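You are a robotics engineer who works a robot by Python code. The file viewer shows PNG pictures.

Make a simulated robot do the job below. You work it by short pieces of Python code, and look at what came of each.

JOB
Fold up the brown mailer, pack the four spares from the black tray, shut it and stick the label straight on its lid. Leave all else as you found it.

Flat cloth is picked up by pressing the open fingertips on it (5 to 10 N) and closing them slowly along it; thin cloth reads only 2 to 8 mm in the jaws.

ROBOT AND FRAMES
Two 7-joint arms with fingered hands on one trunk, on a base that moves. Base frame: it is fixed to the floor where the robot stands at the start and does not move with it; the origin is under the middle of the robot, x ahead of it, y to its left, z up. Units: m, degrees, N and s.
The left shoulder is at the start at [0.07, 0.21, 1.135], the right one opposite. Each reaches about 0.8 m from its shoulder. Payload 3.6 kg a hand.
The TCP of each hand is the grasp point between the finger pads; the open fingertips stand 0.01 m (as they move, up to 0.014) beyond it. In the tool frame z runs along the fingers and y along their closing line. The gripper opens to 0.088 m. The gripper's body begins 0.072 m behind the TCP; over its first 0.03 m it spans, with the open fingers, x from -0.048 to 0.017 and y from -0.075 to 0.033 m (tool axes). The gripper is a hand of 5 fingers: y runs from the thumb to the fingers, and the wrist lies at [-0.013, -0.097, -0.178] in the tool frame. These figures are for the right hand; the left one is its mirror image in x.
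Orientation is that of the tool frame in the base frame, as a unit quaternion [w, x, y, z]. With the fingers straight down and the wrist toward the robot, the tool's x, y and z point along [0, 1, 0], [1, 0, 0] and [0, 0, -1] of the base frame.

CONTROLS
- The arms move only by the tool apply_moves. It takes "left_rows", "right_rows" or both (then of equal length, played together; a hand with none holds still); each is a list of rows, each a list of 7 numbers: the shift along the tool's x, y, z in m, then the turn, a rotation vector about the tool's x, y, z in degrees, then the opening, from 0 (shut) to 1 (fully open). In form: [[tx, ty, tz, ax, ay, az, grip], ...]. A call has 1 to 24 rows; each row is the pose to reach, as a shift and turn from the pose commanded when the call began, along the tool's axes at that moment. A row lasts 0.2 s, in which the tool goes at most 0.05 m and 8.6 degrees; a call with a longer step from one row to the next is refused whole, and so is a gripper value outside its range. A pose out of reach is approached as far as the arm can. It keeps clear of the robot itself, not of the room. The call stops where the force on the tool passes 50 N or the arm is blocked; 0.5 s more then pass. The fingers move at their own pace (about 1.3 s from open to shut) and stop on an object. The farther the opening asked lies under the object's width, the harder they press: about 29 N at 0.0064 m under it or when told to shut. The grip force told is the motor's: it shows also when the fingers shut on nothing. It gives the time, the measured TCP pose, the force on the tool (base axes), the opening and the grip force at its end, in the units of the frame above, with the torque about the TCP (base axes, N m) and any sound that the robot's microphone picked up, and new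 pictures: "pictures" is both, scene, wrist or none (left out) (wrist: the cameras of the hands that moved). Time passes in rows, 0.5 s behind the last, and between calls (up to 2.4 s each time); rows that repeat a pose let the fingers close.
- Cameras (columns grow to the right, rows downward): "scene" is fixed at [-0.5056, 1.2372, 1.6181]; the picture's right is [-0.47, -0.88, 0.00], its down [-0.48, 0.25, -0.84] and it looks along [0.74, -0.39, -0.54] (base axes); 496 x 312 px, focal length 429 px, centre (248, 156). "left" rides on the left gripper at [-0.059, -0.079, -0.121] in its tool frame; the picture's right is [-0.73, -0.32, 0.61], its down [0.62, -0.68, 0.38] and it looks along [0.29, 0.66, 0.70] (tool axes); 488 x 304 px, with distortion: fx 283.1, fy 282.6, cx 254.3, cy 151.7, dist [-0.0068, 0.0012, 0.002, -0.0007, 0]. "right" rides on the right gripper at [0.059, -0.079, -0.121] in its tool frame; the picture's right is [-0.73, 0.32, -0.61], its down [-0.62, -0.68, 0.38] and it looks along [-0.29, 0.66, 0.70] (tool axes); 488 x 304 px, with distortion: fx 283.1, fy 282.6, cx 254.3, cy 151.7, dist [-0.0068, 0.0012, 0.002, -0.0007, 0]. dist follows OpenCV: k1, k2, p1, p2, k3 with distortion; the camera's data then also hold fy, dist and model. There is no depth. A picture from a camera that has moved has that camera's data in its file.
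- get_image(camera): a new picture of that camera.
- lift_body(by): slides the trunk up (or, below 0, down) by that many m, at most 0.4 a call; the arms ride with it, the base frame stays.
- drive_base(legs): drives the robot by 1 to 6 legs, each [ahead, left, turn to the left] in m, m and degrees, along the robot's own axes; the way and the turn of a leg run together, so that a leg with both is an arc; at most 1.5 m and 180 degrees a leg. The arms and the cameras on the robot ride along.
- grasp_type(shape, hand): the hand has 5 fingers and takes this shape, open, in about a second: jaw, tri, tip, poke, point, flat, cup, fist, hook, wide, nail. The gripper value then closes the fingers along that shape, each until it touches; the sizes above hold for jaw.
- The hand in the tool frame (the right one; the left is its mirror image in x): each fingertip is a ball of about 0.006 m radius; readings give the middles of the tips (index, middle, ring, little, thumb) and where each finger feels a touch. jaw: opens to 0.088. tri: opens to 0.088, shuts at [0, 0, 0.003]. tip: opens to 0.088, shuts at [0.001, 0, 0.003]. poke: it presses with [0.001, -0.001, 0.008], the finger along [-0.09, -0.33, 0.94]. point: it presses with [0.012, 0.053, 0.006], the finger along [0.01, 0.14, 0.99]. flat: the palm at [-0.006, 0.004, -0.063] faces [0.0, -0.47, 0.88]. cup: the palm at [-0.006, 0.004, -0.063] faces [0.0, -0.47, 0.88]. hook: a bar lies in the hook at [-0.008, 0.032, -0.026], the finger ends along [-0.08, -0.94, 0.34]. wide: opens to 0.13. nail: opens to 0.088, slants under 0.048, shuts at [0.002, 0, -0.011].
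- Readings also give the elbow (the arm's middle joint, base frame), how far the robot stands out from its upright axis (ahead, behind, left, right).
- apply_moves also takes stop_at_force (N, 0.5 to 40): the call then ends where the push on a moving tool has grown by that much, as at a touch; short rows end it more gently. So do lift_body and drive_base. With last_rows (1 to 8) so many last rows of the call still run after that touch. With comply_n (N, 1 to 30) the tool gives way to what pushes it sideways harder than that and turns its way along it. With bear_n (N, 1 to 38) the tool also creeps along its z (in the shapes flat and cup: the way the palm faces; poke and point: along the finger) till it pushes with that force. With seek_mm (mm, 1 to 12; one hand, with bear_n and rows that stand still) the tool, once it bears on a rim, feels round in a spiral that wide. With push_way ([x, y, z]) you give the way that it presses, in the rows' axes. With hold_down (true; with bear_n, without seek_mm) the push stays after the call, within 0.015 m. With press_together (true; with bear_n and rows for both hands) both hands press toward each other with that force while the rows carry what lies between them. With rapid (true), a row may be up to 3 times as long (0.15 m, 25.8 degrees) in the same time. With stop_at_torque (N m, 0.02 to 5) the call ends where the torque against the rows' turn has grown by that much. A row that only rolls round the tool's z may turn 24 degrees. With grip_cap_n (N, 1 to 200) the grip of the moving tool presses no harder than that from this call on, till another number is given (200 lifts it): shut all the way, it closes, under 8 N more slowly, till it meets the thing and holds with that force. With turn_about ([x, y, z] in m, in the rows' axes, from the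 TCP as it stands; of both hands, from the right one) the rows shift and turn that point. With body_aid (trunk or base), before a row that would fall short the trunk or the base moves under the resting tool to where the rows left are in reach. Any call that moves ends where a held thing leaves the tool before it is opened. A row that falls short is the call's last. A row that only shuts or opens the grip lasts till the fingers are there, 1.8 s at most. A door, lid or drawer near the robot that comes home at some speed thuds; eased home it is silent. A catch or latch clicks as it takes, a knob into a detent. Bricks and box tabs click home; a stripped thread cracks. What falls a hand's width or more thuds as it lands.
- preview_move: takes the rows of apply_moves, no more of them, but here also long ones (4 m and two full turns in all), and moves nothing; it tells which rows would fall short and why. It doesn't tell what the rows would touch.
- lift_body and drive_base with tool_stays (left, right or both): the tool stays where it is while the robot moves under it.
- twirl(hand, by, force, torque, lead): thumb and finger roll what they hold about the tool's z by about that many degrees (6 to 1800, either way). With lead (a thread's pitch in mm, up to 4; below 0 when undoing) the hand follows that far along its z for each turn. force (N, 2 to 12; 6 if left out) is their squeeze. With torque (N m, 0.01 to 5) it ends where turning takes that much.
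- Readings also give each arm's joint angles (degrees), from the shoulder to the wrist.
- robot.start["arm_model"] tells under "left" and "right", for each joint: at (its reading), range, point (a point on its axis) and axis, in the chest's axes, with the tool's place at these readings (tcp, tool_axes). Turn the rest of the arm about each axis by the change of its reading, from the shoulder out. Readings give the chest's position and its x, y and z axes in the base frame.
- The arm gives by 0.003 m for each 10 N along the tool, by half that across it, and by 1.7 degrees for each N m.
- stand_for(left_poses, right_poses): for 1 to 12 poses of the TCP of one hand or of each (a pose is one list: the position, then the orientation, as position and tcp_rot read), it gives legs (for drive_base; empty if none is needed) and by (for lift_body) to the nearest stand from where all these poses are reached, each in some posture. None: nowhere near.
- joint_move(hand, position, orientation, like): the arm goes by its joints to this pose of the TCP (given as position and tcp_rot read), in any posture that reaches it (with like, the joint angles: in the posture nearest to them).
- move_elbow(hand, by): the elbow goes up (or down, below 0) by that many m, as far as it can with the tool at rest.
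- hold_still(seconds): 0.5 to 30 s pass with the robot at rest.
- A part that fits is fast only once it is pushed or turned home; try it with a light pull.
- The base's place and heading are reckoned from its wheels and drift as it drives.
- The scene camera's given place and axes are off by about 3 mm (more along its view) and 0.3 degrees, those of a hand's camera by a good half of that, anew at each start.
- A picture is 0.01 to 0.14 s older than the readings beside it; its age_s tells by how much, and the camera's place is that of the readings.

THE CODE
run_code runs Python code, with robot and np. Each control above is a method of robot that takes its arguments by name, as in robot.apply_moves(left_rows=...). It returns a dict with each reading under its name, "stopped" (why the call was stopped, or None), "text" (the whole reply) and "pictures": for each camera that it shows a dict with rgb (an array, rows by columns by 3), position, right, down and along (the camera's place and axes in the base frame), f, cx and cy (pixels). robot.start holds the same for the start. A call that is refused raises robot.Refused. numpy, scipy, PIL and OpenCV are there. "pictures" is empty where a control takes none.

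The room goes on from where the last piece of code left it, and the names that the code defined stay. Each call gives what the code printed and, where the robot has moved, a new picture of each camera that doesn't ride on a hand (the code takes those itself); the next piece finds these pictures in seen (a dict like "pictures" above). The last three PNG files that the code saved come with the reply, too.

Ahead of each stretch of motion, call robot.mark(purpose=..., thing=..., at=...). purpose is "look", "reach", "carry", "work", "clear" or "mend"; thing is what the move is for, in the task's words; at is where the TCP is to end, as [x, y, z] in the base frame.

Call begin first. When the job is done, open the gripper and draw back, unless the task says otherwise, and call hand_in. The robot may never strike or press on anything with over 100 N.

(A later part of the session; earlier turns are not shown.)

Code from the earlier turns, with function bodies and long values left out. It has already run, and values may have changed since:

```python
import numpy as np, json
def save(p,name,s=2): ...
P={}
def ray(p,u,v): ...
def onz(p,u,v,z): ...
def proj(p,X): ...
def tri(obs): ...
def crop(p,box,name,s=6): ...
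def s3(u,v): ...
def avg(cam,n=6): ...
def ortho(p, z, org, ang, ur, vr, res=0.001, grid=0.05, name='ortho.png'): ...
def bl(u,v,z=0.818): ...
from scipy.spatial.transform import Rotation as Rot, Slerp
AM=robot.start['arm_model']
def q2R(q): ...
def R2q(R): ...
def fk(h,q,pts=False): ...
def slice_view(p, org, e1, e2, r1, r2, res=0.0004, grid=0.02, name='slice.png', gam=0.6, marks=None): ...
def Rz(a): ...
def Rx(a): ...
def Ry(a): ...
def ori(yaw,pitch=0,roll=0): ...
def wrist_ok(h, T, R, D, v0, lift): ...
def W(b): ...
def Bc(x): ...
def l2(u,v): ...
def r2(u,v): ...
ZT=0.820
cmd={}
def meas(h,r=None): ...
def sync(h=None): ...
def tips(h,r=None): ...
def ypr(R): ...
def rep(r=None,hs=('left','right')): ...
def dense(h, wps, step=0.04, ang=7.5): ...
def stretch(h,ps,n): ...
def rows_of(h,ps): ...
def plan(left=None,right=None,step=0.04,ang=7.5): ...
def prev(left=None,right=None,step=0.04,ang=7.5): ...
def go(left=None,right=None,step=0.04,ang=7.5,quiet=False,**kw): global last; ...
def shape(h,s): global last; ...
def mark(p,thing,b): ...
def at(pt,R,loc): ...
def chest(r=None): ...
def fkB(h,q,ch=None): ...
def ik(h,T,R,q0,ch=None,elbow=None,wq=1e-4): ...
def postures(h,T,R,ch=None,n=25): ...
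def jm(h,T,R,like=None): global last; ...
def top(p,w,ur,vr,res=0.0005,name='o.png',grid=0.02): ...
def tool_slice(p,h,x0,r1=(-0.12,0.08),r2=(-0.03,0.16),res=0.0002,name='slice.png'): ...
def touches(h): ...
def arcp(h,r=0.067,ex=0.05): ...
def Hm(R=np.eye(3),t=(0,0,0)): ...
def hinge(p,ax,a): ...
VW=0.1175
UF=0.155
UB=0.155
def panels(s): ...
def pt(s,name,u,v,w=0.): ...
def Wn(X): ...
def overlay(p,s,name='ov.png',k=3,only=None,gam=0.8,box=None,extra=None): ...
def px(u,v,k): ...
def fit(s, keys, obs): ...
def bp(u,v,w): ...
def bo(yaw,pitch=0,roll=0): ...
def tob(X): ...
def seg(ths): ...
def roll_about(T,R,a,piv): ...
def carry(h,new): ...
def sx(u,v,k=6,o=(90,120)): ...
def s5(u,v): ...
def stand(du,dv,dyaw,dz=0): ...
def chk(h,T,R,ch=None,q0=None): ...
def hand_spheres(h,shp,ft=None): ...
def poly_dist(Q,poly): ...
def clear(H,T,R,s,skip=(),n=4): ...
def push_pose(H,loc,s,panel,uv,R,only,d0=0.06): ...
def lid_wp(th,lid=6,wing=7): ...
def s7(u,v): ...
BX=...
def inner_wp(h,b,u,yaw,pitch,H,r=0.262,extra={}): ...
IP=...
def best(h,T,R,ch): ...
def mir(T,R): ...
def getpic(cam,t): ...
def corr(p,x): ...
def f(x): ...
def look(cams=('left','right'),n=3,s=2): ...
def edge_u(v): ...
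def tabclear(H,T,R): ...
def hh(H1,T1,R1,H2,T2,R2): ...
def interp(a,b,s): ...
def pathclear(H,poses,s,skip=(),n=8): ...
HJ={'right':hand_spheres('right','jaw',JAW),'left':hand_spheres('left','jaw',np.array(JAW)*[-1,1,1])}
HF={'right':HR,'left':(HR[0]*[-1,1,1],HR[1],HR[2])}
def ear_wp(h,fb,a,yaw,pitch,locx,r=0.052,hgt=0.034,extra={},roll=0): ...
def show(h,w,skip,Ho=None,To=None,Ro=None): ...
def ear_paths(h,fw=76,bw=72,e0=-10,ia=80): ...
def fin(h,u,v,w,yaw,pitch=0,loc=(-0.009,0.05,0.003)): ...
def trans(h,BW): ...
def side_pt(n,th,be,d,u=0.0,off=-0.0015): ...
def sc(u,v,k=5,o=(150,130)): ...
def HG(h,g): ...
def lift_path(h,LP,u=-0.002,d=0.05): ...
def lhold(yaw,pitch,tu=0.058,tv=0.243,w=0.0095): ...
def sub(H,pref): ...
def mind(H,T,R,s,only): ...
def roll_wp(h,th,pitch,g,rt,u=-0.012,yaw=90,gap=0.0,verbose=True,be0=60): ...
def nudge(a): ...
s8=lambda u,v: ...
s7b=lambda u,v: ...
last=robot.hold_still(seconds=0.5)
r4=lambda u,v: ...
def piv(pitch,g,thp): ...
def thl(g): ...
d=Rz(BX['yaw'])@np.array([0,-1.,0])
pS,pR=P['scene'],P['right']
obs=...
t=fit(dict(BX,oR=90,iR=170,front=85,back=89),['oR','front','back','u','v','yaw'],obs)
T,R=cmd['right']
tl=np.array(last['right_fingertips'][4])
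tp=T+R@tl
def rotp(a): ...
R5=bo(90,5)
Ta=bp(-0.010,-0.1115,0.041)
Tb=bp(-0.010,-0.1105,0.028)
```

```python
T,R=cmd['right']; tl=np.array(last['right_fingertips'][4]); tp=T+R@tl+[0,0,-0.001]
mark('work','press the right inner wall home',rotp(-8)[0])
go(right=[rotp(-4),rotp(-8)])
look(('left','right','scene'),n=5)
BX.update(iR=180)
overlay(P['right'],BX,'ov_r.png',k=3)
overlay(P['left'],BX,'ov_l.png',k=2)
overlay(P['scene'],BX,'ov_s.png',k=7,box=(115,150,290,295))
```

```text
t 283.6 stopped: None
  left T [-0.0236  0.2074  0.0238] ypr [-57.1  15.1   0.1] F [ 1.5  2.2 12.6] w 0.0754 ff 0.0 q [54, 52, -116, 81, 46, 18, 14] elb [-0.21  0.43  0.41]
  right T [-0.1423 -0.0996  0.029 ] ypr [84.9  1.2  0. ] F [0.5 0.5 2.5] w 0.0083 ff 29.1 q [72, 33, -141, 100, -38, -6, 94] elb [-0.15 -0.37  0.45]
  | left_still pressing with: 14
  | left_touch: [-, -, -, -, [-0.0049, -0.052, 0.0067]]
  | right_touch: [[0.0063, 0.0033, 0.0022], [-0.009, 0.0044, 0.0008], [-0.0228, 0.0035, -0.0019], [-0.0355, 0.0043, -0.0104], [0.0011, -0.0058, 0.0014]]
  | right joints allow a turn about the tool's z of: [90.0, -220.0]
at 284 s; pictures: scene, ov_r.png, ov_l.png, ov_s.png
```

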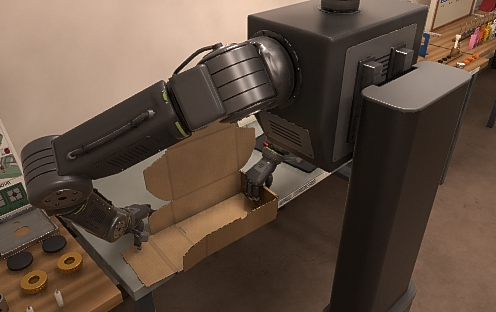

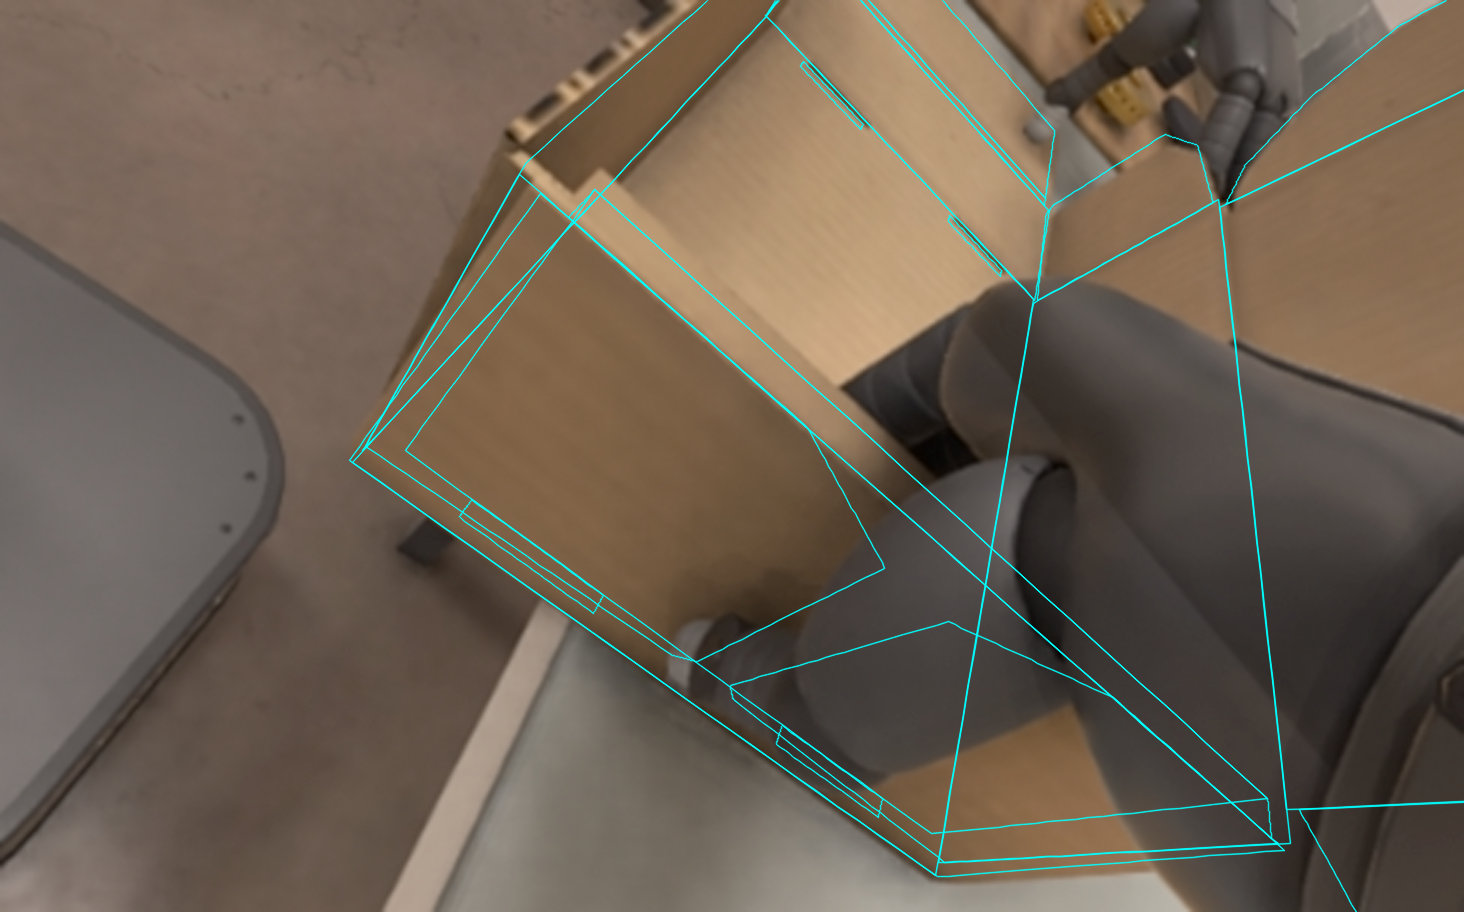

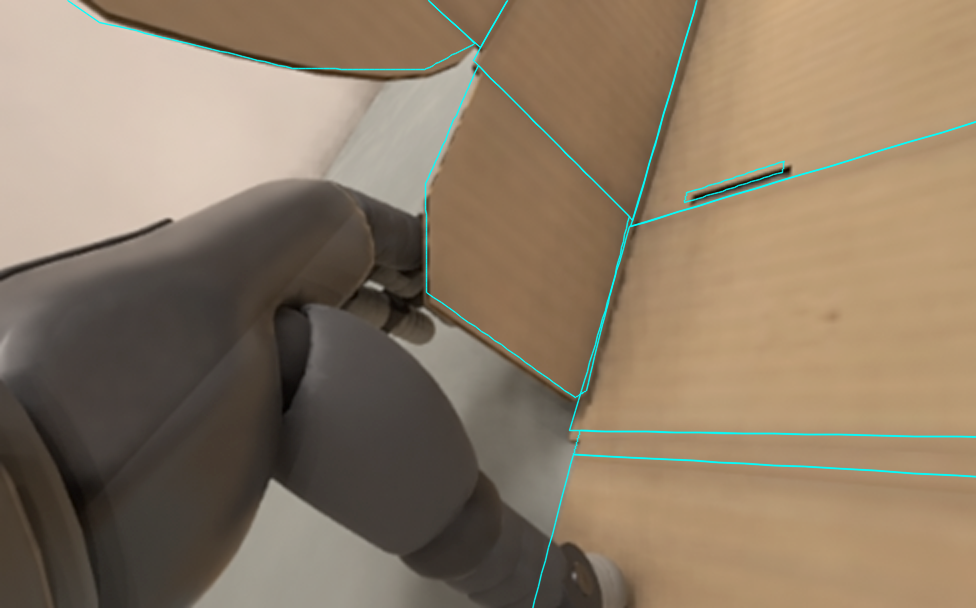

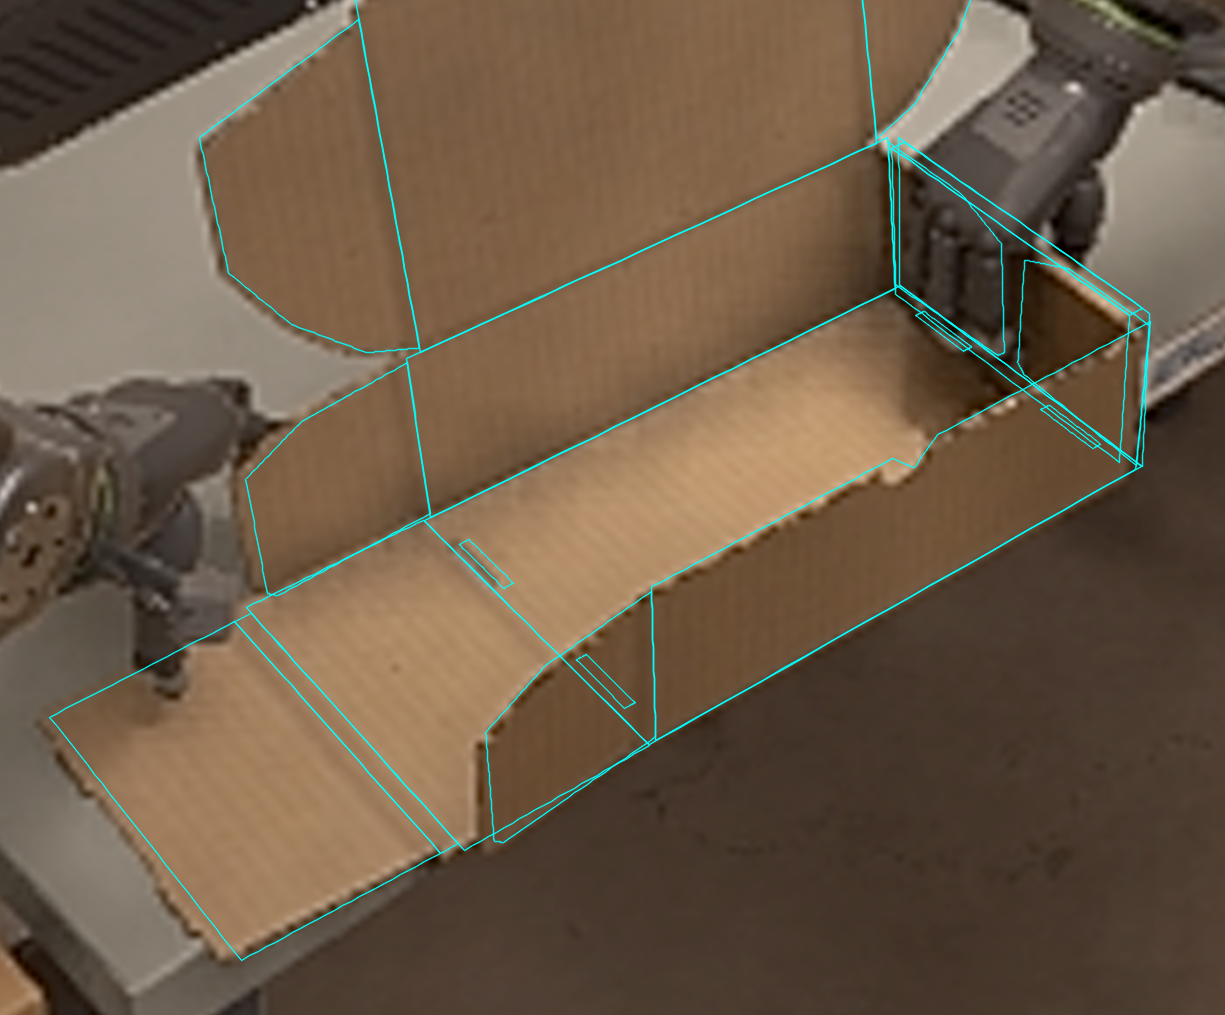

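```python
BX.update(u=-0.1215,v=0.0165,yaw=-5.2)
def carry(T,R,b0,b1):
    M=Rz(b1['yaw']-b0['yaw']); c0=np.array([b0['u'],b0['v'],0]); c1=np.array([b1['u'],b1['v'],0])
    return c1+M@(T-c0), M@R
B1=dict(BX,u=-0.116,v=0.012,yaw=2.5)
TL,RLc=meas('left'); cmd['left']=(TL+[0,0,-0.004],RLc)
TRr,RRr=cmd['right']
Bm=dict(BX,u=-0.11875,v=0.01425,yaw=-1.35)
l0=(TL+[0,0,0.007],RLc); 
lw=[l0,carry(*l0,BX,Bm),carry(*l0,BX,B1)]; 
rw=[(TRr,RRr),carry(TRr+[0,0,0.0005],RRr@Rx(-2),BX,Bm),carry(TRr+[0,0,0.0005],RRr@Rx(-4),BX,B1)]
mark('carry','mailer',rw[-1][0])
go(left=[l0,l0]+[interp((*l0,1),(*lw[2],1),s)[:2] for s in (0.2,0.4,0.6,0.8,1)],right=[rw[0],rw[0]]+[interp((*rw[0],0),(*rw[2],0),s)[:2] for s in (0.2,0.4,0.6,0.8,1)])
BX.update(B1)
look(('left','right','scene'),n=5)
overlay(P['right'],BX,'ov_r.png',k=3)
overlay(P['left'],BX,'ov_l.png',k=2)
overlay(P['scene'],BX,'ov_s.png',k=7,box=(115,150,290,305))
```

```text
t 287.0 stopped: None
  left T [-0.0468  0.2128  0.0289] ypr [-49.2  16.2  -0.1] F [0.2 0.9 0.8] w 0.0822 ff 0.0 q [37, 58, -95, 89, 57, 11, -3] elb [-0.27  0.46  0.4 ]
  right T [-0.1213 -0.1066  0.029 ] ypr [92.6  4.9 -0. ] F [-0.1 -0.8  0. ] w 0.0092 ff 28.8 q [62, 40, -123, 93, -50, 14, 91] elb [-0.19 -0.39  0.42]
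  | left_touch: [[-0.0115, 0.031, -0.0298], -, -, -, -]
  | right_touch: [[0.0057, 0.0043, 0.0014], [-0.007, 0.0028, 0.0012], [-0.0217, 0.003, -0.0011], [-0.0352, 0.0044, -0.0112], [0.0017, -0.0062, 0.0008]]
  | left joints allow a turn about the tool's z of: [260.0, 0.0]
  | right joints allow a turn about the tool's z of: [110.0, -240.0]
at 287 s; pictures: scene, ov_r.png, ov_l.png, ov_s.png
```

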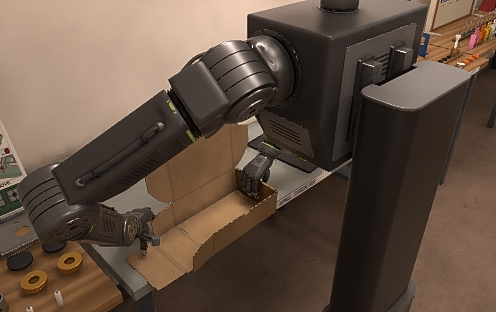

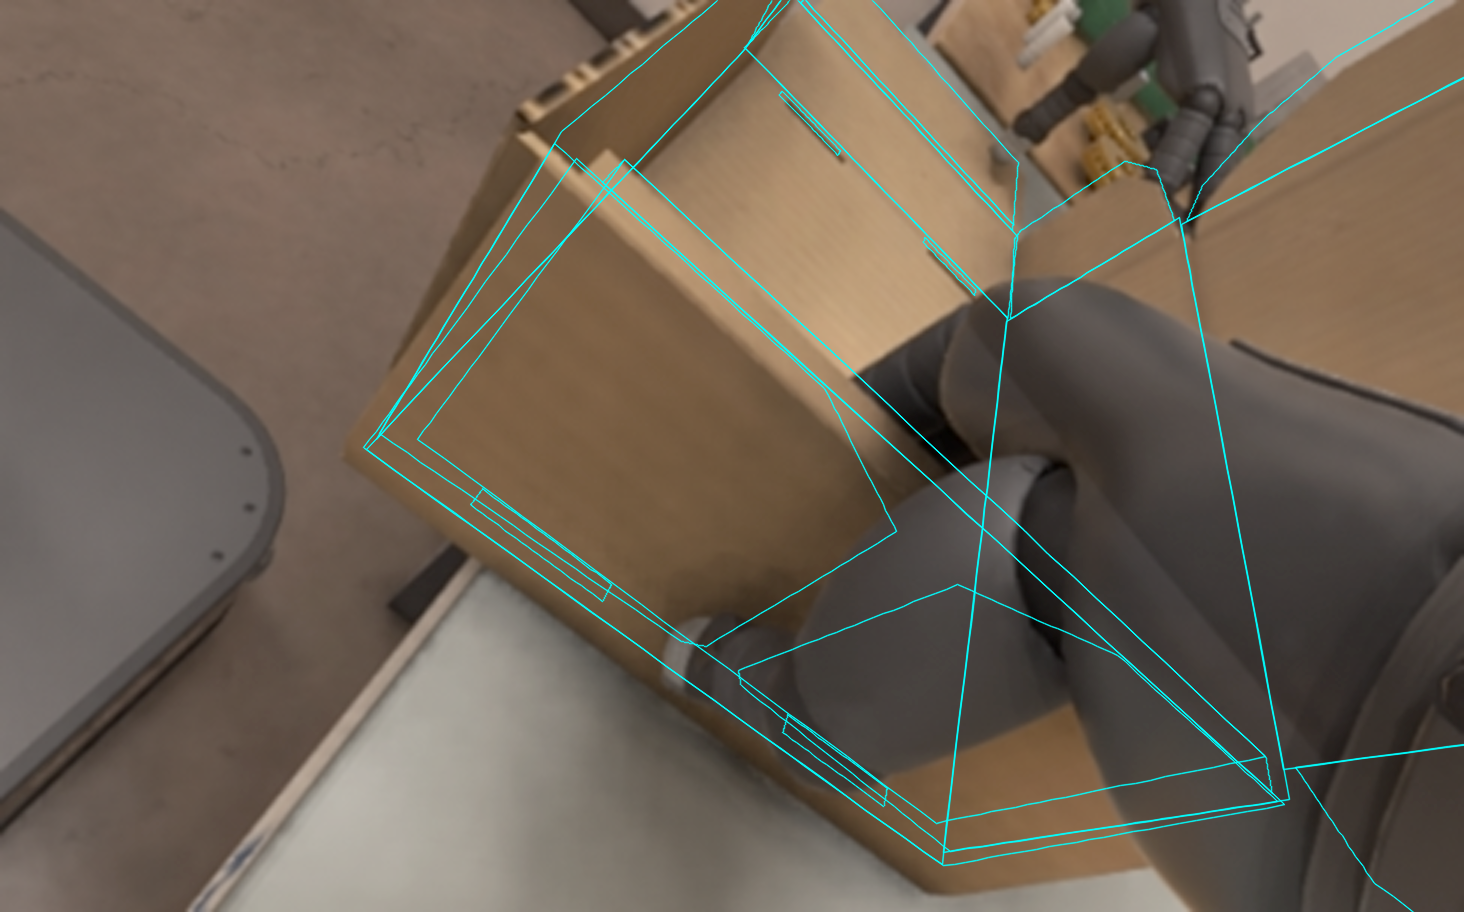

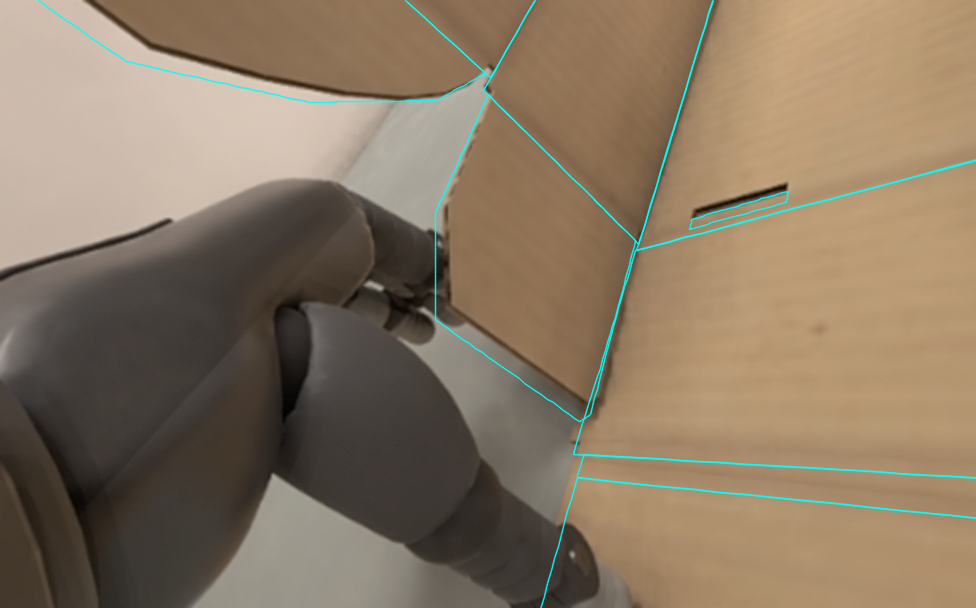

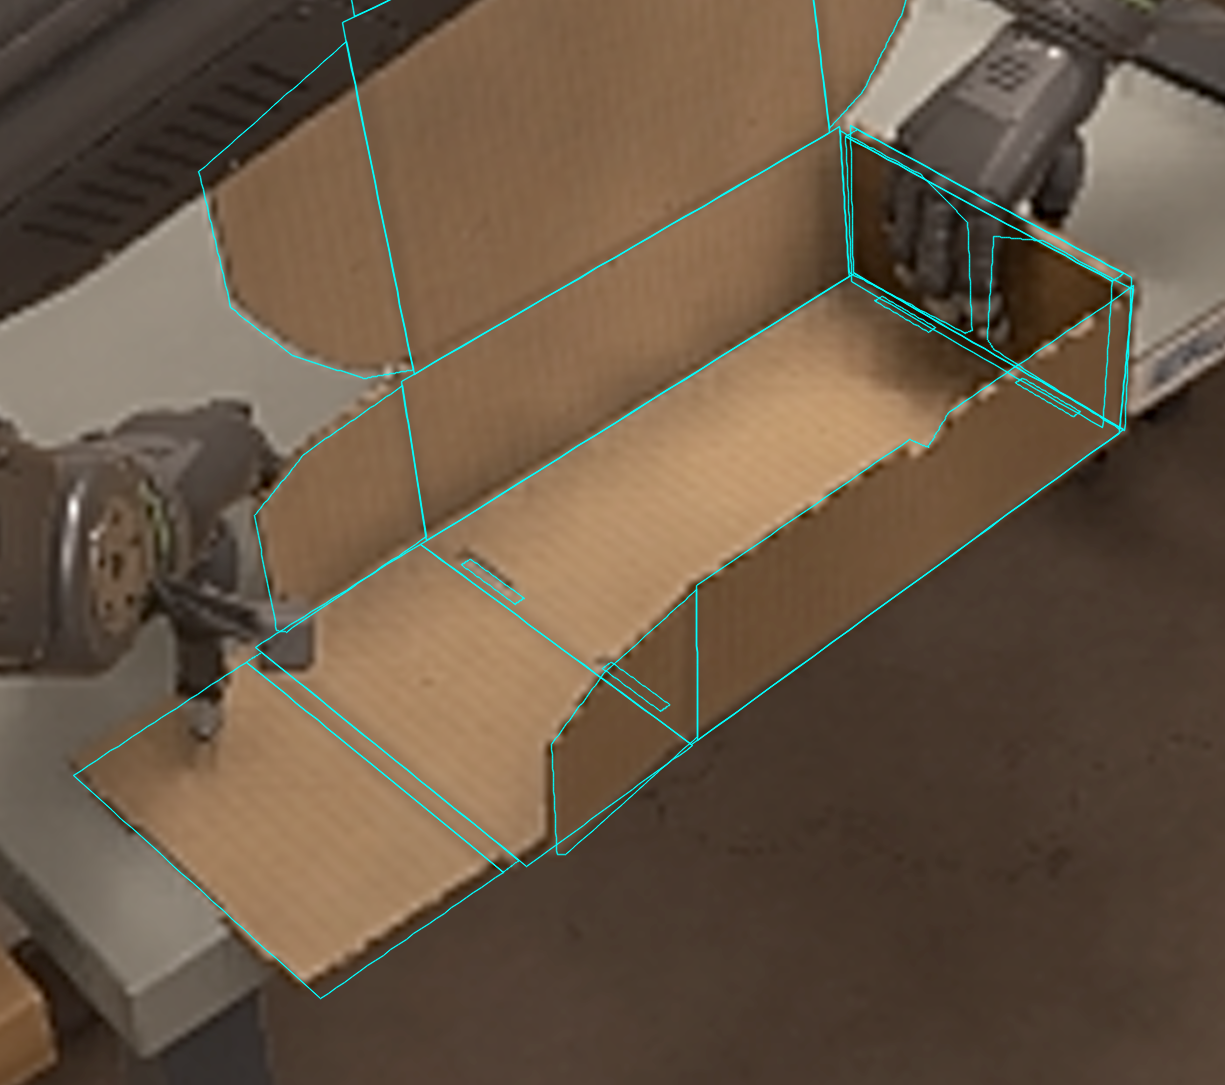

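```python
for z in (0,-0.03,0.03):
    print(z,[Bc(onz(P['scene'],*px(a,b,3),ZT+z)).round(3) for a,b in ((357,878),(250,935),(170,660),(210,790),(175,890))])
BX.update(v=0.0095,u=-0.115)
RR=bo(90,0); THr=bp(-0.012,0.116,0.013)
T0,R0_=cmd['right']
RG=[(T0,R0_,0.2),(T0+[0,0,0.02],R0_,0.45,0.02),(T0+[0,0.004,0.075],bo(88,4),0.8),(bp(-0.012,-0.03,0.108),bo(88,3),1.0),(bp(-0.012,0.06,0.08),bo(90,0),1.0),(THr+[0,-0.008,0.025],RR,1.0),(THr+[0,0,0.005],RR,1.0)]
pathclear(HJ['right'],RG[2:],BX)
WL=[inner_wp('left',*a,HF['left']) for a in IP]
for w in WL[:10]: print(w[0].round(3),w[2][2],tabclear(HF['left'],*w[:2]),hh(HF['left'],*w[:2],HJ['right'],THr,RR)[0])
T0,R0_=cmd['left']
LG=[(T0+[0.006,0.02,0.012],R0_),(T0+[-0.005,0.055,0.05],bo(-50,15)),(np.array([-0.14,0.32,0.11]),bo(-48,14)),(np.array([-0.25,0.36,0.08]),bo(-47,13))]
pathclear(HJ['left'],[cmd['left']]+LG,BX)
LA=[(np.array([-0.30,0.335,-0.045]),bo(-45,12)),(WL[0][0]+[-0.02,0.018,-0.008],WL[0][1]),(WL[0][0]+[0,0,-0.006],WL[0][1])]
pathclear(HF['left'],[LG[-1]]+LA,BX)
prev(left=LG+LA,right=RG)
q=None
for T,R in [g[:2] for g in RG]: q=chk('right',T,R,None,q)
q=None
for T,R in LG+LA+[w[:2] for w in WL]: q=chk('left',T,R,None,q)
```

```text
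0 [array([-0.131,  0.358, -0.   ]), array([-0.123,  0.441,  0.   ]), array([0.216, 0.353, 0.   ]), array([0.034, 0.398, 0.   ]), array([-0.045,  0.463,  0.   ])]
-0.03 [array([-0.106,  0.349, -0.03 ]), array([-0.097,  0.435, -0.03 ]), array([ 0.255,  0.343, -0.03 ]), array([ 0.066,  0.391, -0.03 ]), array([-0.016,  0.458, -0.03 ])]
0.03 [array([-0.157,  0.367,  0.03 ]), array([-0.149,  0.447,  0.03 ]), array([0.178, 0.362, 0.03 ]), array([0.003, 0.406, 0.03 ]), array([-0.074,  0.468,  0.03 ])]
  seg 0 (0.0107, 'sR', 'th_1.0', [-0.012, -0.198, -0.02]) tab (0.0914, 'th_1.0')
  seg 1 (0.0321, 'iR', 'th_1.0', [-0.014, -0.182, -0.034]) tab (0.071, 'f0_1.0')
  seg 2 (0.026, 'oL', 'f0_1.0', [-0.017, 0.158, 0.032]) tab (0.029, 'f0_1.0')
  seg 3 (0.006, 'oL', 'f0_1.0', [-0.017, 0.166, 0.012]) tab (0.009, 'f0_1.0')
[-0.252  0.318 -0.058] f1_0.6 (0.0185, 'f2_1.0') 0.0974
[-0.251  0.321 -0.047] f1_0.6 (0.0177, 'f2_1.0') 0.097
[-0.243  0.326 -0.034] f1_0.6 (0.0117, 'f2_1.0') 0.0939
[-0.227  0.334 -0.019] f0_0.6 (0.0071, 'f2_1.0') 0.0901
[-0.206  0.335  0.   ] f0_0.8 (0.0243, 'f2_1.0') 0.0793
[-0.182  0.331  0.019] f1_1.0 (0.0407, 'f2_1.0') 0.0644
[-0.161  0.326  0.032] f1_1.0 (0.0506, 'f1_1.0') 0.0526
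[-0.143  0.316  0.042] f1_1.0 (0.0572, 'f1_1.0') 0.0406
[-0.137  0.303  0.046] f1_1.0 (0.0605, 'f1_1.0') 0.0279
[-0.136  0.286  0.047] f1_1.0 (0.0598, 'f1_1.0') 0.013
  seg 0 (0.0049, 'ebL', 'f0_0.5', [0.148, 0.174, -0.015]) tab (0.0103, 'th_1.0')
  seg 1 (0.0189, 'ebL', 'f0_0.6', [0.152, 0.189, -0.026]) tab (0.0223, 'th_1.0')
  seg 2 (0.0384, 'ebL', 'f0_1.0', [0.167, 0.215, -0.027]) tab (0.0604, 'th_1.0')
  seg 3 (0.0879, 'iL', 'f0_1.0', [-0.09, 0.317, 0.085]) tab (0.0938, 'f1_1.0')
  seg 0 (0.021, 'iL', 'f1_1.0', [-0.099, 0.283, 0.001]) tab (0.058, 'f2_1.0')
  seg 1 (0.0212, 'iL', 'f1_0.8', [-0.088, 0.292, -0.023]) tab (0.0388, 'f2_1.0')
  seg 2 (0.0046, 'iL', 'f1_0.5', [-0.081, 0.285, -0.01]) tab (0.0185, 'f2_1.0')
16 rows; every row is in reach
left fingertips at the last pose, as now bent (base frame): [[0.156, 1.092, 0.758], [0.164, 1.103, 0.759], [0.171, 1.115, 0.762], [0.171, 1.129, 0.777], [0.072, 1.138, 0.739]]
right fingertips at the last pose, as now bent (base frame): [[0.279, 0.972, 0.838], [0.291, 0.977, 0.839], [0.305, 0.982, 0.841], [0.317, 0.987, 0.851], [0.287, 0.959, 0.839]]
right [61, 40, -122, 91, -50, 15, 91] 0.0 [-0.19 -0.39  0.42]
right [66, 41, -126, 96, -51, 13, 94] 0.0 [-0.18 -0.4   0.44]
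right [83, 39, -140, 108, -48, 5, 102] 0.0 [-0.15 -0.39  0.5 ]
right [88, 19, -146, 108, -34, -8, 106] 0.0 [-0.1  -0.3   0.52]
right [85, -1, -146, 96, -18, -9, 103] 0.0 [-0.09 -0.19  0.5 ]
right [76, -10, -146, 81, -16, -6, 103] 0.0 [-0.11 -0.15  0.45]
right [71, -11, -146, 75, -17, -4, 102] 0.0 [-0.12 -0.14  0.43]
left [45, 60, -103, 89, 53, 12, 4] 0.0 [-0.26  0.46  0.42]
left [50, 69, -107, 96, 50, 12, 9] 0.0 [-0.28  0.49  0.46]
left [45, 86, -109, 109, 53, 17, 0] 0.0 [-0.35  0.52  0.51]
left [35, 89, -118, 105, 59, 35, -13] 0.0 [-0.37  0.52  0.52]
left [16, 64, -115, 80, 74, 49, -22] 0.0 [-0.34  0.47  0.4 ]
left [18, 59, -115, 73, 72, 48, -17] 0.0 [-0.33  0.46  0.38]
left [20, 59, -114, 76, 74, 44, -19] 0.0 [-0.33  0.46  0.38]
left [20, 60, -114, 78, 74, 44, -20] 0.0 [-0.33  0.46  0.38]
left [21, 63, -114, 81, 74, 43, -21] 0.0 [-0.33  0.47  0.39]
left [24, 65, -115, 83, 70, 41, -18] 0.0 [-0.32  0.48  0.41]
left [32, 68, -119, 84, 59, 36, -11] 0.0 [-0.31  0.48  0.43]
left [44, 69, -126, 86, 45, 33, -1] 0.0 [-0.3   0.49  0.45]
left [59, 68, -137, 88, 31, 30, 10] 0.0 [-0.27  0.49  0.47]
left [70, 64, -146, 88, 22, 29, 18] 0.0 [-0.24  0.48  0.48]
left [74, 62, -146, 89, 9, 28, 29] 0.0 [-0.23  0.47  0.49]
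left [76, 61, -146, 90, 2, 26, 35] 0.0 [-0.22  0.47  0.49]
left [77, 59, -146, 93, 0, 22, 38] 0.0 [-0.22  0.46  0.49]
left [75, 58, -144, 94, 1, 20, 38] 0.0 [-0.21  0.46  0.48]
left [72, 56, -142, 93, 2, 18, 37] 0.0 [-0.2   0.45  0.47]
left [69, 54, -140, 91, 3, 18, 37] 0.0 [-0.2   0.44  0.46]
left [66, 52, -138, 89, 4, 18, 36] 0.0 [-0.2   0.44  0.45]
left [64, 51, -136, 87, 4, 18, 35] 0.0 [-0.2   0.43  0.44]
at 287 s; pictures: scene
```

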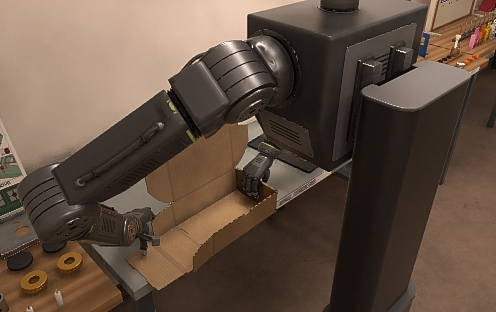

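```python
def swing(h,T,R,q0,dz,n=16,pr=True):
    q,e,el=ik(h,np.array(T),R,q0); z0=el[2]; out=[]
    rg=np.array(AM[h]['range'])
    for i in range(400):
        J=np.zeros((7,7))
        t0,r0,P0=fkB(h,q)
        for j in range(7):
            d=np.zeros(7); d[j]=0.01; t,r,PP=fkB(h,q+d); J[:3,j]=(t-t0)/0.01; J[3:6,j]=Rot.from_matrix(r@r0.T).as_rotvec()/0.01; J[6,j]=(PP[3][2]-P0[3][2])/0.01
        nv=np.linalg.svd(J[:6])[2][-1]; nv*=np.sign(J[6]@nv)*np.sign(dz)
        qn=q+nv*3
        if (qn<rg[:,0]+1).any() and (qn-rg[:,0]<q-rg[:,0])[qn<rg[:,0]+1].any() or (qn>rg[:,1]-1).any(): print('limit'); break
        q,e,el=ik(h,np.array(T),R,qn); out.append((q,el))
        if (el[2]-z0)/dz>=1: break
    if pr:
        for q_,el in out[::max(1,len(out)//6)]+out[-1:]: print('  ',q_.round().astype(int).tolist(),el.round(2))
    return q
print('right'); qR=swing('right',RG[2][0],bo(90,-3),[83,39,-140,108,-48,5,102],-0.16)
print('left now'); swing('left',*LG[1],[50,69,-107,96,50,12,9],-0.12)
print('left'); qL=swing('left',*LG[3],[35,89,-118,105,59,35,-13],-0.14)
```

```text
right
   [79, 41, -130, 109, -100, 18, 151] [-0.16 -0.4   0.48]
   [70, 45, -118, 109, -101, 26, 147] [-0.18 -0.41  0.46]
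   [60, 48, -106, 109, -103, 33, 144] [-0.21 -0.42  0.43]
   [50, 49, -93, 109, -106, 40, 141] [-0.23 -0.42  0.41]
   [40, 49, -81, 109, -108, 46, 138] [-0.25 -0.42  0.38]
   [30, 47, -68, 109, -111, 53, 135] [-0.27 -0.42  0.36]
   [21, 43, -56, 109, -114, 60, 131] [-0.3  -0.4   0.33]
   [18, 42, -52, 109, -115, 63, 130] [-0.31 -0.4   0.32]
left now
   [49, 69, -105, 96, 48, 12, 10] [-0.28  0.49  0.46]
   [37, 70, -90, 96, 25, 9, 30] [-0.3   0.49  0.45]
   [28, 70, -78, 96, 1, 8, 51] [-0.31  0.49  0.44]
   [19, 69, -67, 96, -24, 9, 74] [-0.32  0.49  0.43]
   [9, 67, -54, 96, -48, 12, 94] [-0.34  0.48  0.41]
   [-3, 61, -36, 96, -70, 19, 110] [-0.36  0.47  0.39]
   [-13, 49, -15, 96, -88, 33, 116] [-0.4   0.44  0.34]
   [-14, 47, -13, 96, -89, 34, 116] [-0.4   0.43  0.34]
left
limit
   [33, 89, -116, 105, 59, 35, -13] [-0.37  0.52  0.52]
   [16, 89, -99, 105, 58, 35, -13] [-0.37  0.52  0.52]
   [-1, 89, -82, 105, 57, 34, -13] [-0.37  0.52  0.52]
   [-18, 89, -65, 105, 57, 34, -12] [-0.37  0.52  0.52]
   [-35, 88, -48, 105, 56, 34, -12] [-0.38  0.52  0.52]
   [-51, 88, -30, 105, 54, 33, -11] [-0.38  0.52  0.52]
   [-64, 86, -15, 105, 51, 31, -8] [-0.39  0.52  0.51]
at 287 s; pictures: none, as the robot has not moved
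```

```python
q=last['right_joint angles']
for T,R in [g[:2] for g in RG[:3]]+[(RG[3][0],bo(82,-3))]: q=chk('right',T,R,None,q)
qR=swing('right',RG[3][0],bo(82,-3),q,-0.19)
for T,R in [g[:2] for g in RG[4:]]: qR=chk('right',T,R,None,qR)
print('left')
LG=[(T0+[0.006,0.02,0.012],R0_),(T0+[0.0,0.05,0.05],bo(-42,8)),(np.array([-0.12,0.30,0.10]),bo(-38,5))]
q=last['left_joint angles']
for T,R in LG: q=chk('left',T,R,None,q)
qL=swing('left',*LG[-1],q,-0.05)
for T,R in [(np.array([-0.25,0.35,0.06]),bo(-42,10))]+LA+[w[:2] for w in WL]: qL=chk('left',T,R,None,qL)
```

```text
right [61, 40, -122, 91, -50, 15, 91] 0.0 [-0.19 -0.39  0.42]
right [66, 41, -126, 96, -51, 13, 94] 0.0 [-0.18 -0.4   0.44]
right [83, 39, -140, 108, -48, 5, 102] 0.0 [-0.15 -0.39  0.5 ]
right [90, 16, -146, 110, 2, -14, 78] 0.0 [-0.1  -0.28  0.52]
   [89, 16, -145, 110, 4, -14, 76] [-0.1  -0.28  0.52]
   [86, 20, -141, 110, 20, -16, 55] [-0.1  -0.3   0.51]
   [81, 25, -134, 110, 35, -19, 35] [-0.11 -0.33  0.49]
   [74, 30, -124, 110, 47, -25, 16] [-0.14 -0.35  0.46]
   [62, 35, -109, 110, 53, -34, 1] [-0.17 -0.37  0.42]
   [48, 38, -92, 110, 54, -43, -10] [-0.2  -0.38  0.38]
   [33, 36, -75, 110, 52, -53, -20] [-0.25 -0.37  0.33]
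   [33, 36, -75, 110, 52, -53, -20] [-0.25 -0.37  0.33]
right [34, 21, -79, 96, 54, -51, -28] 0.0 [-0.22 -0.29  0.31]
right [32, 10, -81, 81, 53, -46, -31] 0.0 [-0.23 -0.24  0.29]
right [32, 7, -81, 75, 54, -43, -34] 0.0 [-0.23 -0.22  0.29]
left
left [45, 60, -103, 89, 53, 12, 4] 0.0 [-0.26  0.46  0.42]
left [26, 69, -73, 102, 37, -9, 20] 0.0 [-0.31  0.49  0.43]
left [-11, 79, -42, 114, 13, -11, 42] 0.0 [-0.37  0.51  0.47]
   [-12, 78, -41, 115, 15, -11, 41] [-0.37  0.51  0.47]
   [-17, 77, -36, 115, 21, -11, 33] [-0.38  0.51  0.46]
   [-20, 76, -31, 115, 28, -12, 25] [-0.38  0.51  0.46]
   [-24, 74, -26, 115, 34, -13, 17] [-0.39  0.5   0.45]
   [-27, 72, -22, 115, 41, -14, 9] [-0.4   0.5   0.45]
   [-30, 69, -17, 115, 47, -16, 1] [-0.41  0.5   0.44]
   [-32, 66, -12, 115, 52, -19, -7] [-0.42  0.49  0.43]
   [-33, 64, -10, 115, 55, -21, -11] [-0.43  0.49  0.42]
left [-60, 76, -14, 106, 48, 20, -8] 0.0 [-0.43  0.51  0.49]
left [-33, 58, -41, 80, 24, 30, 3] 0.0 [-0.46  0.47  0.39]
left [-24, 55, -47, 73, 20, 30, 9] 0.0 [-0.44  0.45  0.37]
left [-22, 55, -47, 76, 20, 26, 9] 0.0 [-0.43  0.45  0.37]
left [-23, 56, -46, 78, 21, 25, 9] 0.0 [-0.43  0.46  0.37]
left [-25, 58, -45, 81, 22, 24, 8] 0.0 [-0.43  0.46  0.38]
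left [-23, 62, -47, 83, 20, 25, 11] 0.0 [-0.42  0.47  0.39]
left [-14, 67, -55, 84, 12, 25, 19] 0.0 [-0.39  0.48  0.41]
left [-3, 71, -64, 86, 0, 26, 30] 0.0 [-0.37  0.49  0.43]
left [11, 73, -74, 88, -17, 27, 46] 0.0 [-0.34  0.5   0.44]
left [22, 72, -80, 88, -33, 31, 58] 0.0 [-0.33  0.49  0.44]
left [30, 71, -84, 89, -44, 34, 67] 0.0 [-0.31  0.49  0.44]
left [33, 70, -86, 90, -50, 35, 72] 0.0 [-0.3   0.49  0.44]
left [36, 69, -88, 93, -55, 33, 78] 0.0 [-0.3   0.49  0.44]
left [36, 67, -89, 94, -58, 31, 81] 0.0 [-0.29  0.48  0.43]
left [36, 65, -90, 93, -59, 29, 83] 0.0 [-0.28  0.47  0.43]
left [36, 62, -91, 91, -60, 28, 83] 0.0 [-0.28  0.47  0.42]
left [35, 60, -91, 89, -59, 28, 83] 0.0 [-0.27  0.46  0.41]
left [34, 59, -90, 87, -59, 28, 81] 0.0 [-0.27  0.46  0.4 ]
at 287 s; pictures: none, as the robot has not moved
```

```python
for dz in (-0.12,-0.16):
    qL=swing('left',*LG[-1],q,dz,pr=False); print(dz,qL.round())
    for T,R in [(np.array([-0.19,0.33,0.085]),bo(-42,7)),(np.array([-0.25,0.35,0.05]),bo(-45,10))]+LA+[w[:2] for w in WL[::3]]: qL=chk('left',T,R,None,qL)
```

```text
-0.12 [-34.  40.   7. 115.  61. -42. -36.]
left [-48, 36, 17, 113, 81, -40, -62] 0.0 [-0.54  0.41  0.37]
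left [-51, 27, 23, 103, 96, -47, -90] 0.0 [-0.57  0.37  0.36]
left [-42, 18, 21, 80, 102, -52, -116] 0.0 [-0.56  0.32  0.32]
left [-36, 18, 19, 73, 101, -52, -117] 0.0 [-0.52  0.32  0.3 ]
left [-34, 18, 16, 76, 98, -49, -113] 0.0 [-0.52  0.32  0.3 ]
left [-35, 18, 16, 78, 98, -49, -112] 0.0 [-0.52  0.32  0.3 ]
left [-35, 26, 14, 84, 95, -55, -105] 0.0 [-0.51  0.36  0.31]
left [-21, 39, 4, 88, 87, -69, -98] 0.0 [-0.44  0.41  0.32]
left [-14, 40, -5, 93, 79, -73, -92] 0.0 [-0.41  0.41  0.31]
left [-11, 35, -9, 91, 73, -70, -90] 0.0 [-0.4   0.38  0.3 ]
-0.16 [-31.  28.  15. 115.  59. -54. -45.]
left [-43, 25, 23, 113, 75, -52, -66] 0.0 [-0.55  0.36  0.34]
left [-47, 20, 28, 103, 89, -56, -90] 0.0 [-0.57  0.33  0.34]
left [-40, 13, 27, 80, 95, -58, -115] 0.0 [-0.55  0.3   0.31]
left [-34, 14, 25, 73, 94, -57, -116] 0.0 [-0.52  0.3   0.29]
left [-33, 13, 23, 76, 91, -55, -112] 0.0 [-0.52  0.29  0.29]
left [-34, 13, 23, 78, 91, -55, -111] 0.0 [-0.52  0.3   0.29]
left [-33, 21, 21, 84, 88, -61, -105] 0.0 [-0.51  0.33  0.3 ]
left [-21, 33, 10, 88, 81, -75, -98] 0.0 [-0.44  0.39  0.3 ]
left [-14, 34, 1, 93, 73, -79, -93] 0.0 [-0.41  0.38  0.3 ]
left [-12, 29, -3, 91, 69, -76, -92] 0.0 [-0.41  0.36  0.28]
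at 287 s; pictures: none, as the robot has not moved
```

```python
RG1=[RG[0],RG[1],RG[2],(RG[3][0],bo(82,-3),1.0)]
mark('clear','mailer',RG1[-1][0])
go(left=LG,right=RG1,step=0.03)
look(('left','right','scene'),n=5)
overlay(P['right'],BX,'ov_r.png',k=3)
overlay(P['left'],BX,'ov_l.png',k=2)
overlay(P['scene'],BX,'ov_s.png',k=7,box=(115,150,290,305))
```

```text
t 289.2 stopped: None
  left T [-0.1232  0.3009  0.0952] ypr [-35.5   6.   -0.3] F [ 0.5  0.1 -0.2] w 0.0804 ff 0.1 q [-27, 74, -25, 115, 30, -11, 21] elb [-0.4   0.51  0.45]
  right T [-0.1272 -0.023   0.108 ] ypr [84.  -2.9  0.1] F [-0.5  0.1 -0.1] w 0.0816 ff 0.1 q [90, 16, -147, 112, -1, -15, 81] elb [-0.09 -0.29  0.53]
  | left joints allow a turn about the tool's z of: [0.0, -110.0]
  | right joints allow a turn about the tool's z of: [70.0, -10.0]
at 290 s; pictures: scene, ov_r.png, ov_l.png, ov_s.png
```

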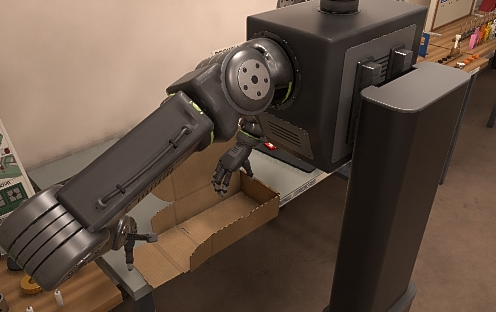

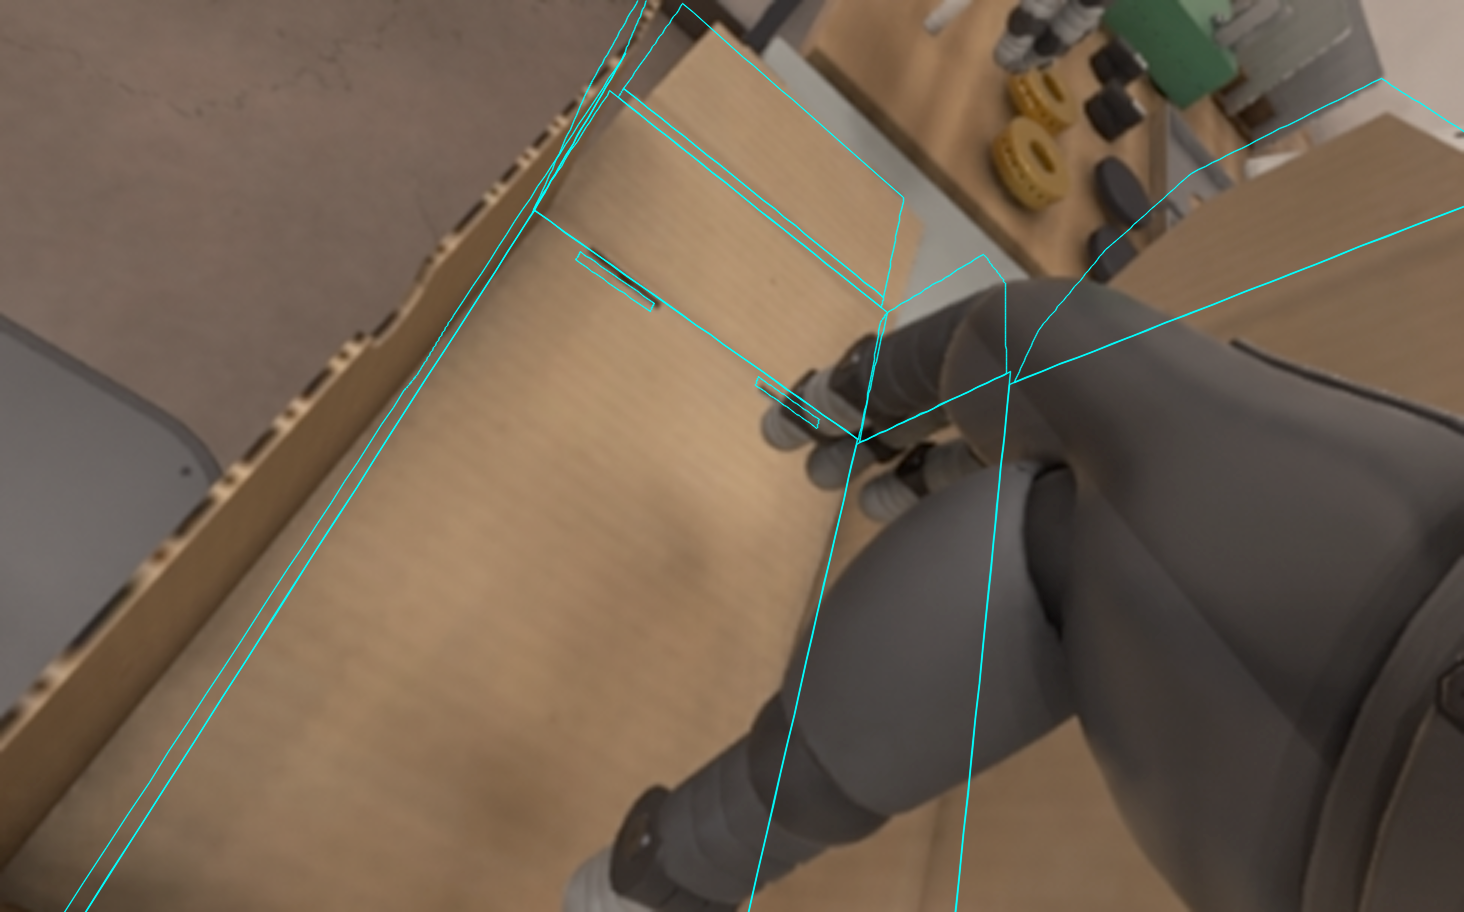

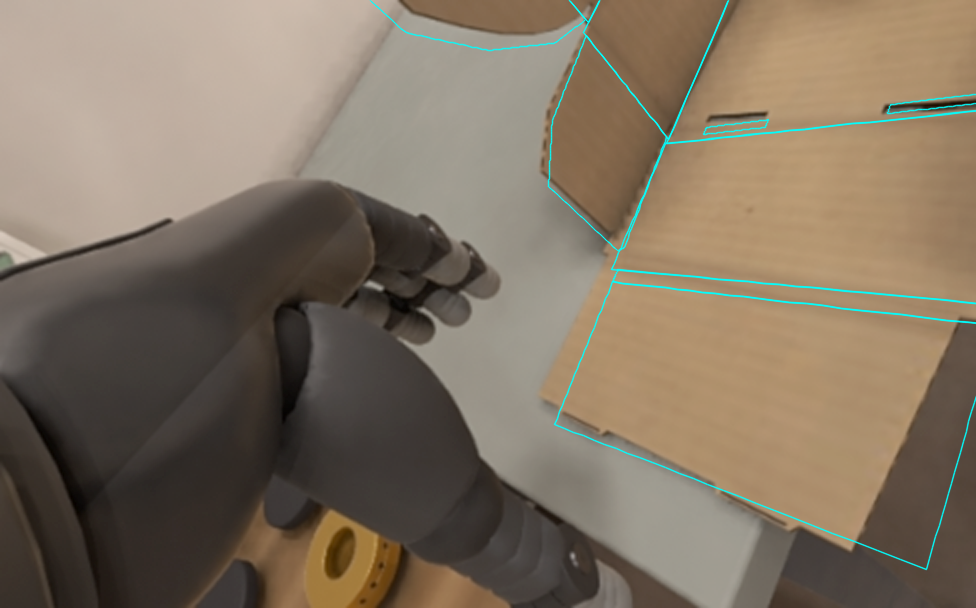

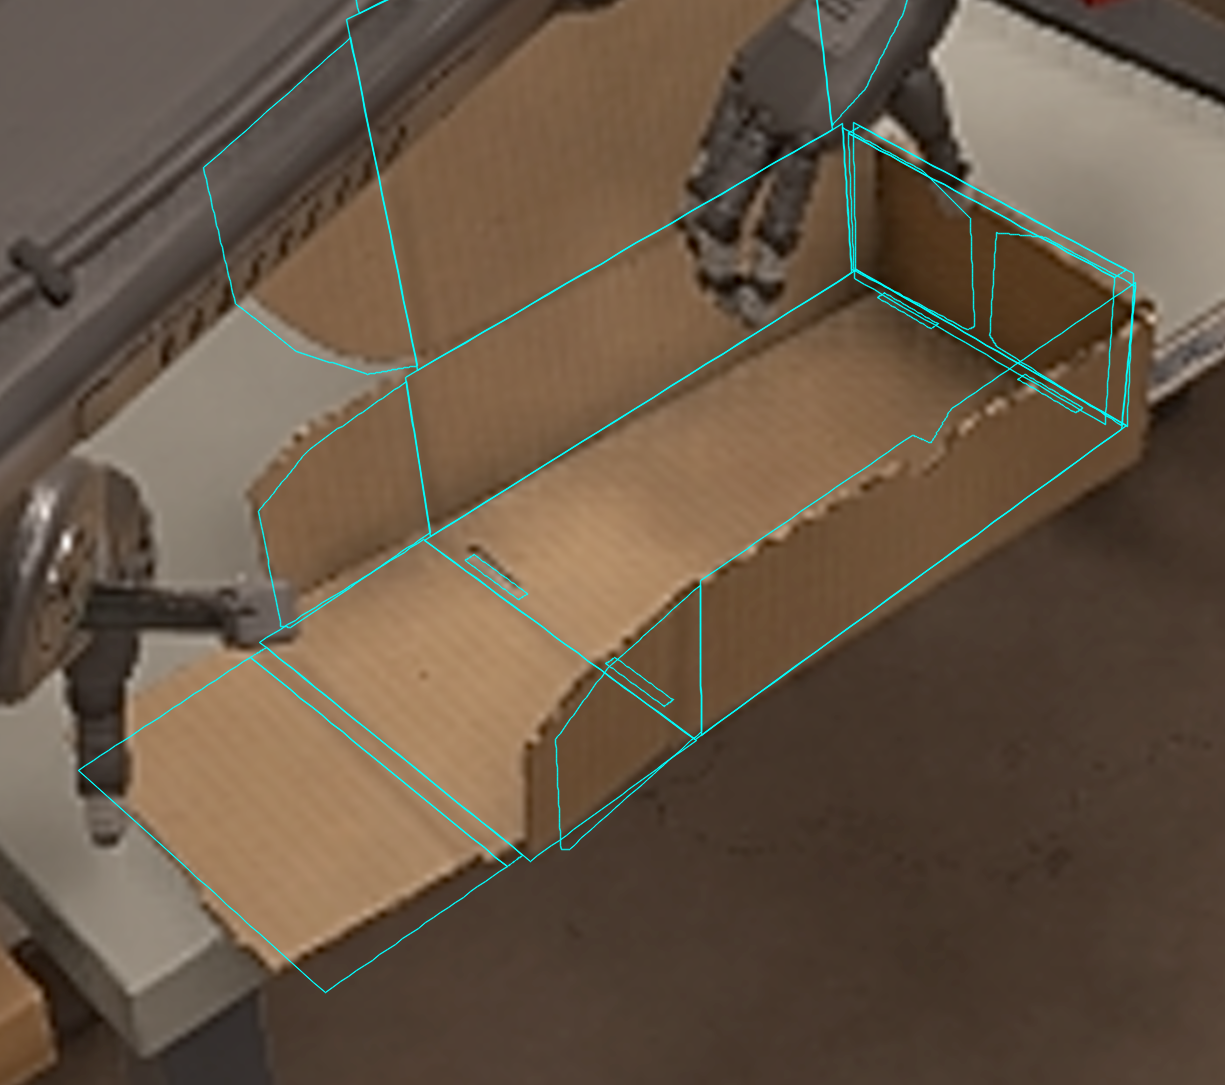

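```python
pS,pL,pR=P['scene'],P['left'],P['right']
s7c=lambda u,v: sc(u,v,7,(115,150))
obs=[(pL,px(852,550,2),'iL',(-0.072,0.2815)),(pL,px(540,398,2),'iL',(0.072,0.2815)),(pL,px(738,118,2),'base',(0.041,0.1147)),(pL,px(960,318,2),'oL',(-0.074,0.1985)),
(pR,px(716,23,3),'iL',(-0.072,0.2815)),(pR,px(923,227,3),'iL',(0.072,0.2815)),(pR,px(625,278,3),'base',(-0.041,0.1147)),
(pS,s7c(275,971),'iL',(-0.072,0.2815)),(pS,s7c(1140,458),'base',(-0.079,-0.122,-0.003)),(pS,s7c(1148,312),'front',(-UF,-VW,-0.0015))]
t=fit(BX,['u','v','yaw','front'],obs)
BX.update(u=t['u'],v=t['v'],yaw=t['yaw'],front=t['front'])
print(bp(-0.072,0.2815,0),bp(0.072,0.2815,0),bp(-0.0775,-0.12,0))
overlay(pL,BX,'ov_l.png',k=2); overlay(pS,BX,'ov_s.png',k=7,box=(115,110,290,305))
for uv in ((757,505),(797,530)): print(Bc(onz(pL,*px(*uv,2),ZT)).round(3))
```

```text
{'u': -0.1243, 'v': 0.0077, 'yaw': -2.8863, 'front': 92.3933} res [ 0.1  2.8 -1.2 -0.5 -1.2 -0.1 -0.7 -1.8 -0.6  0.7  0.1  0.3 -1.4  0.9
  1.1 -0.   2.7  0.4  0.7 -1.2]
[-0.18203397  0.29246839  0.        ] [-0.03821665  0.2852174   0.        ] [-0.20774418 -0.10824533  0.        ]
[-0.151  0.29   0.   ]
[-0.165  0.292  0.   ]
at 290 s; pictures: ov_l.png, ov_s.png
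```

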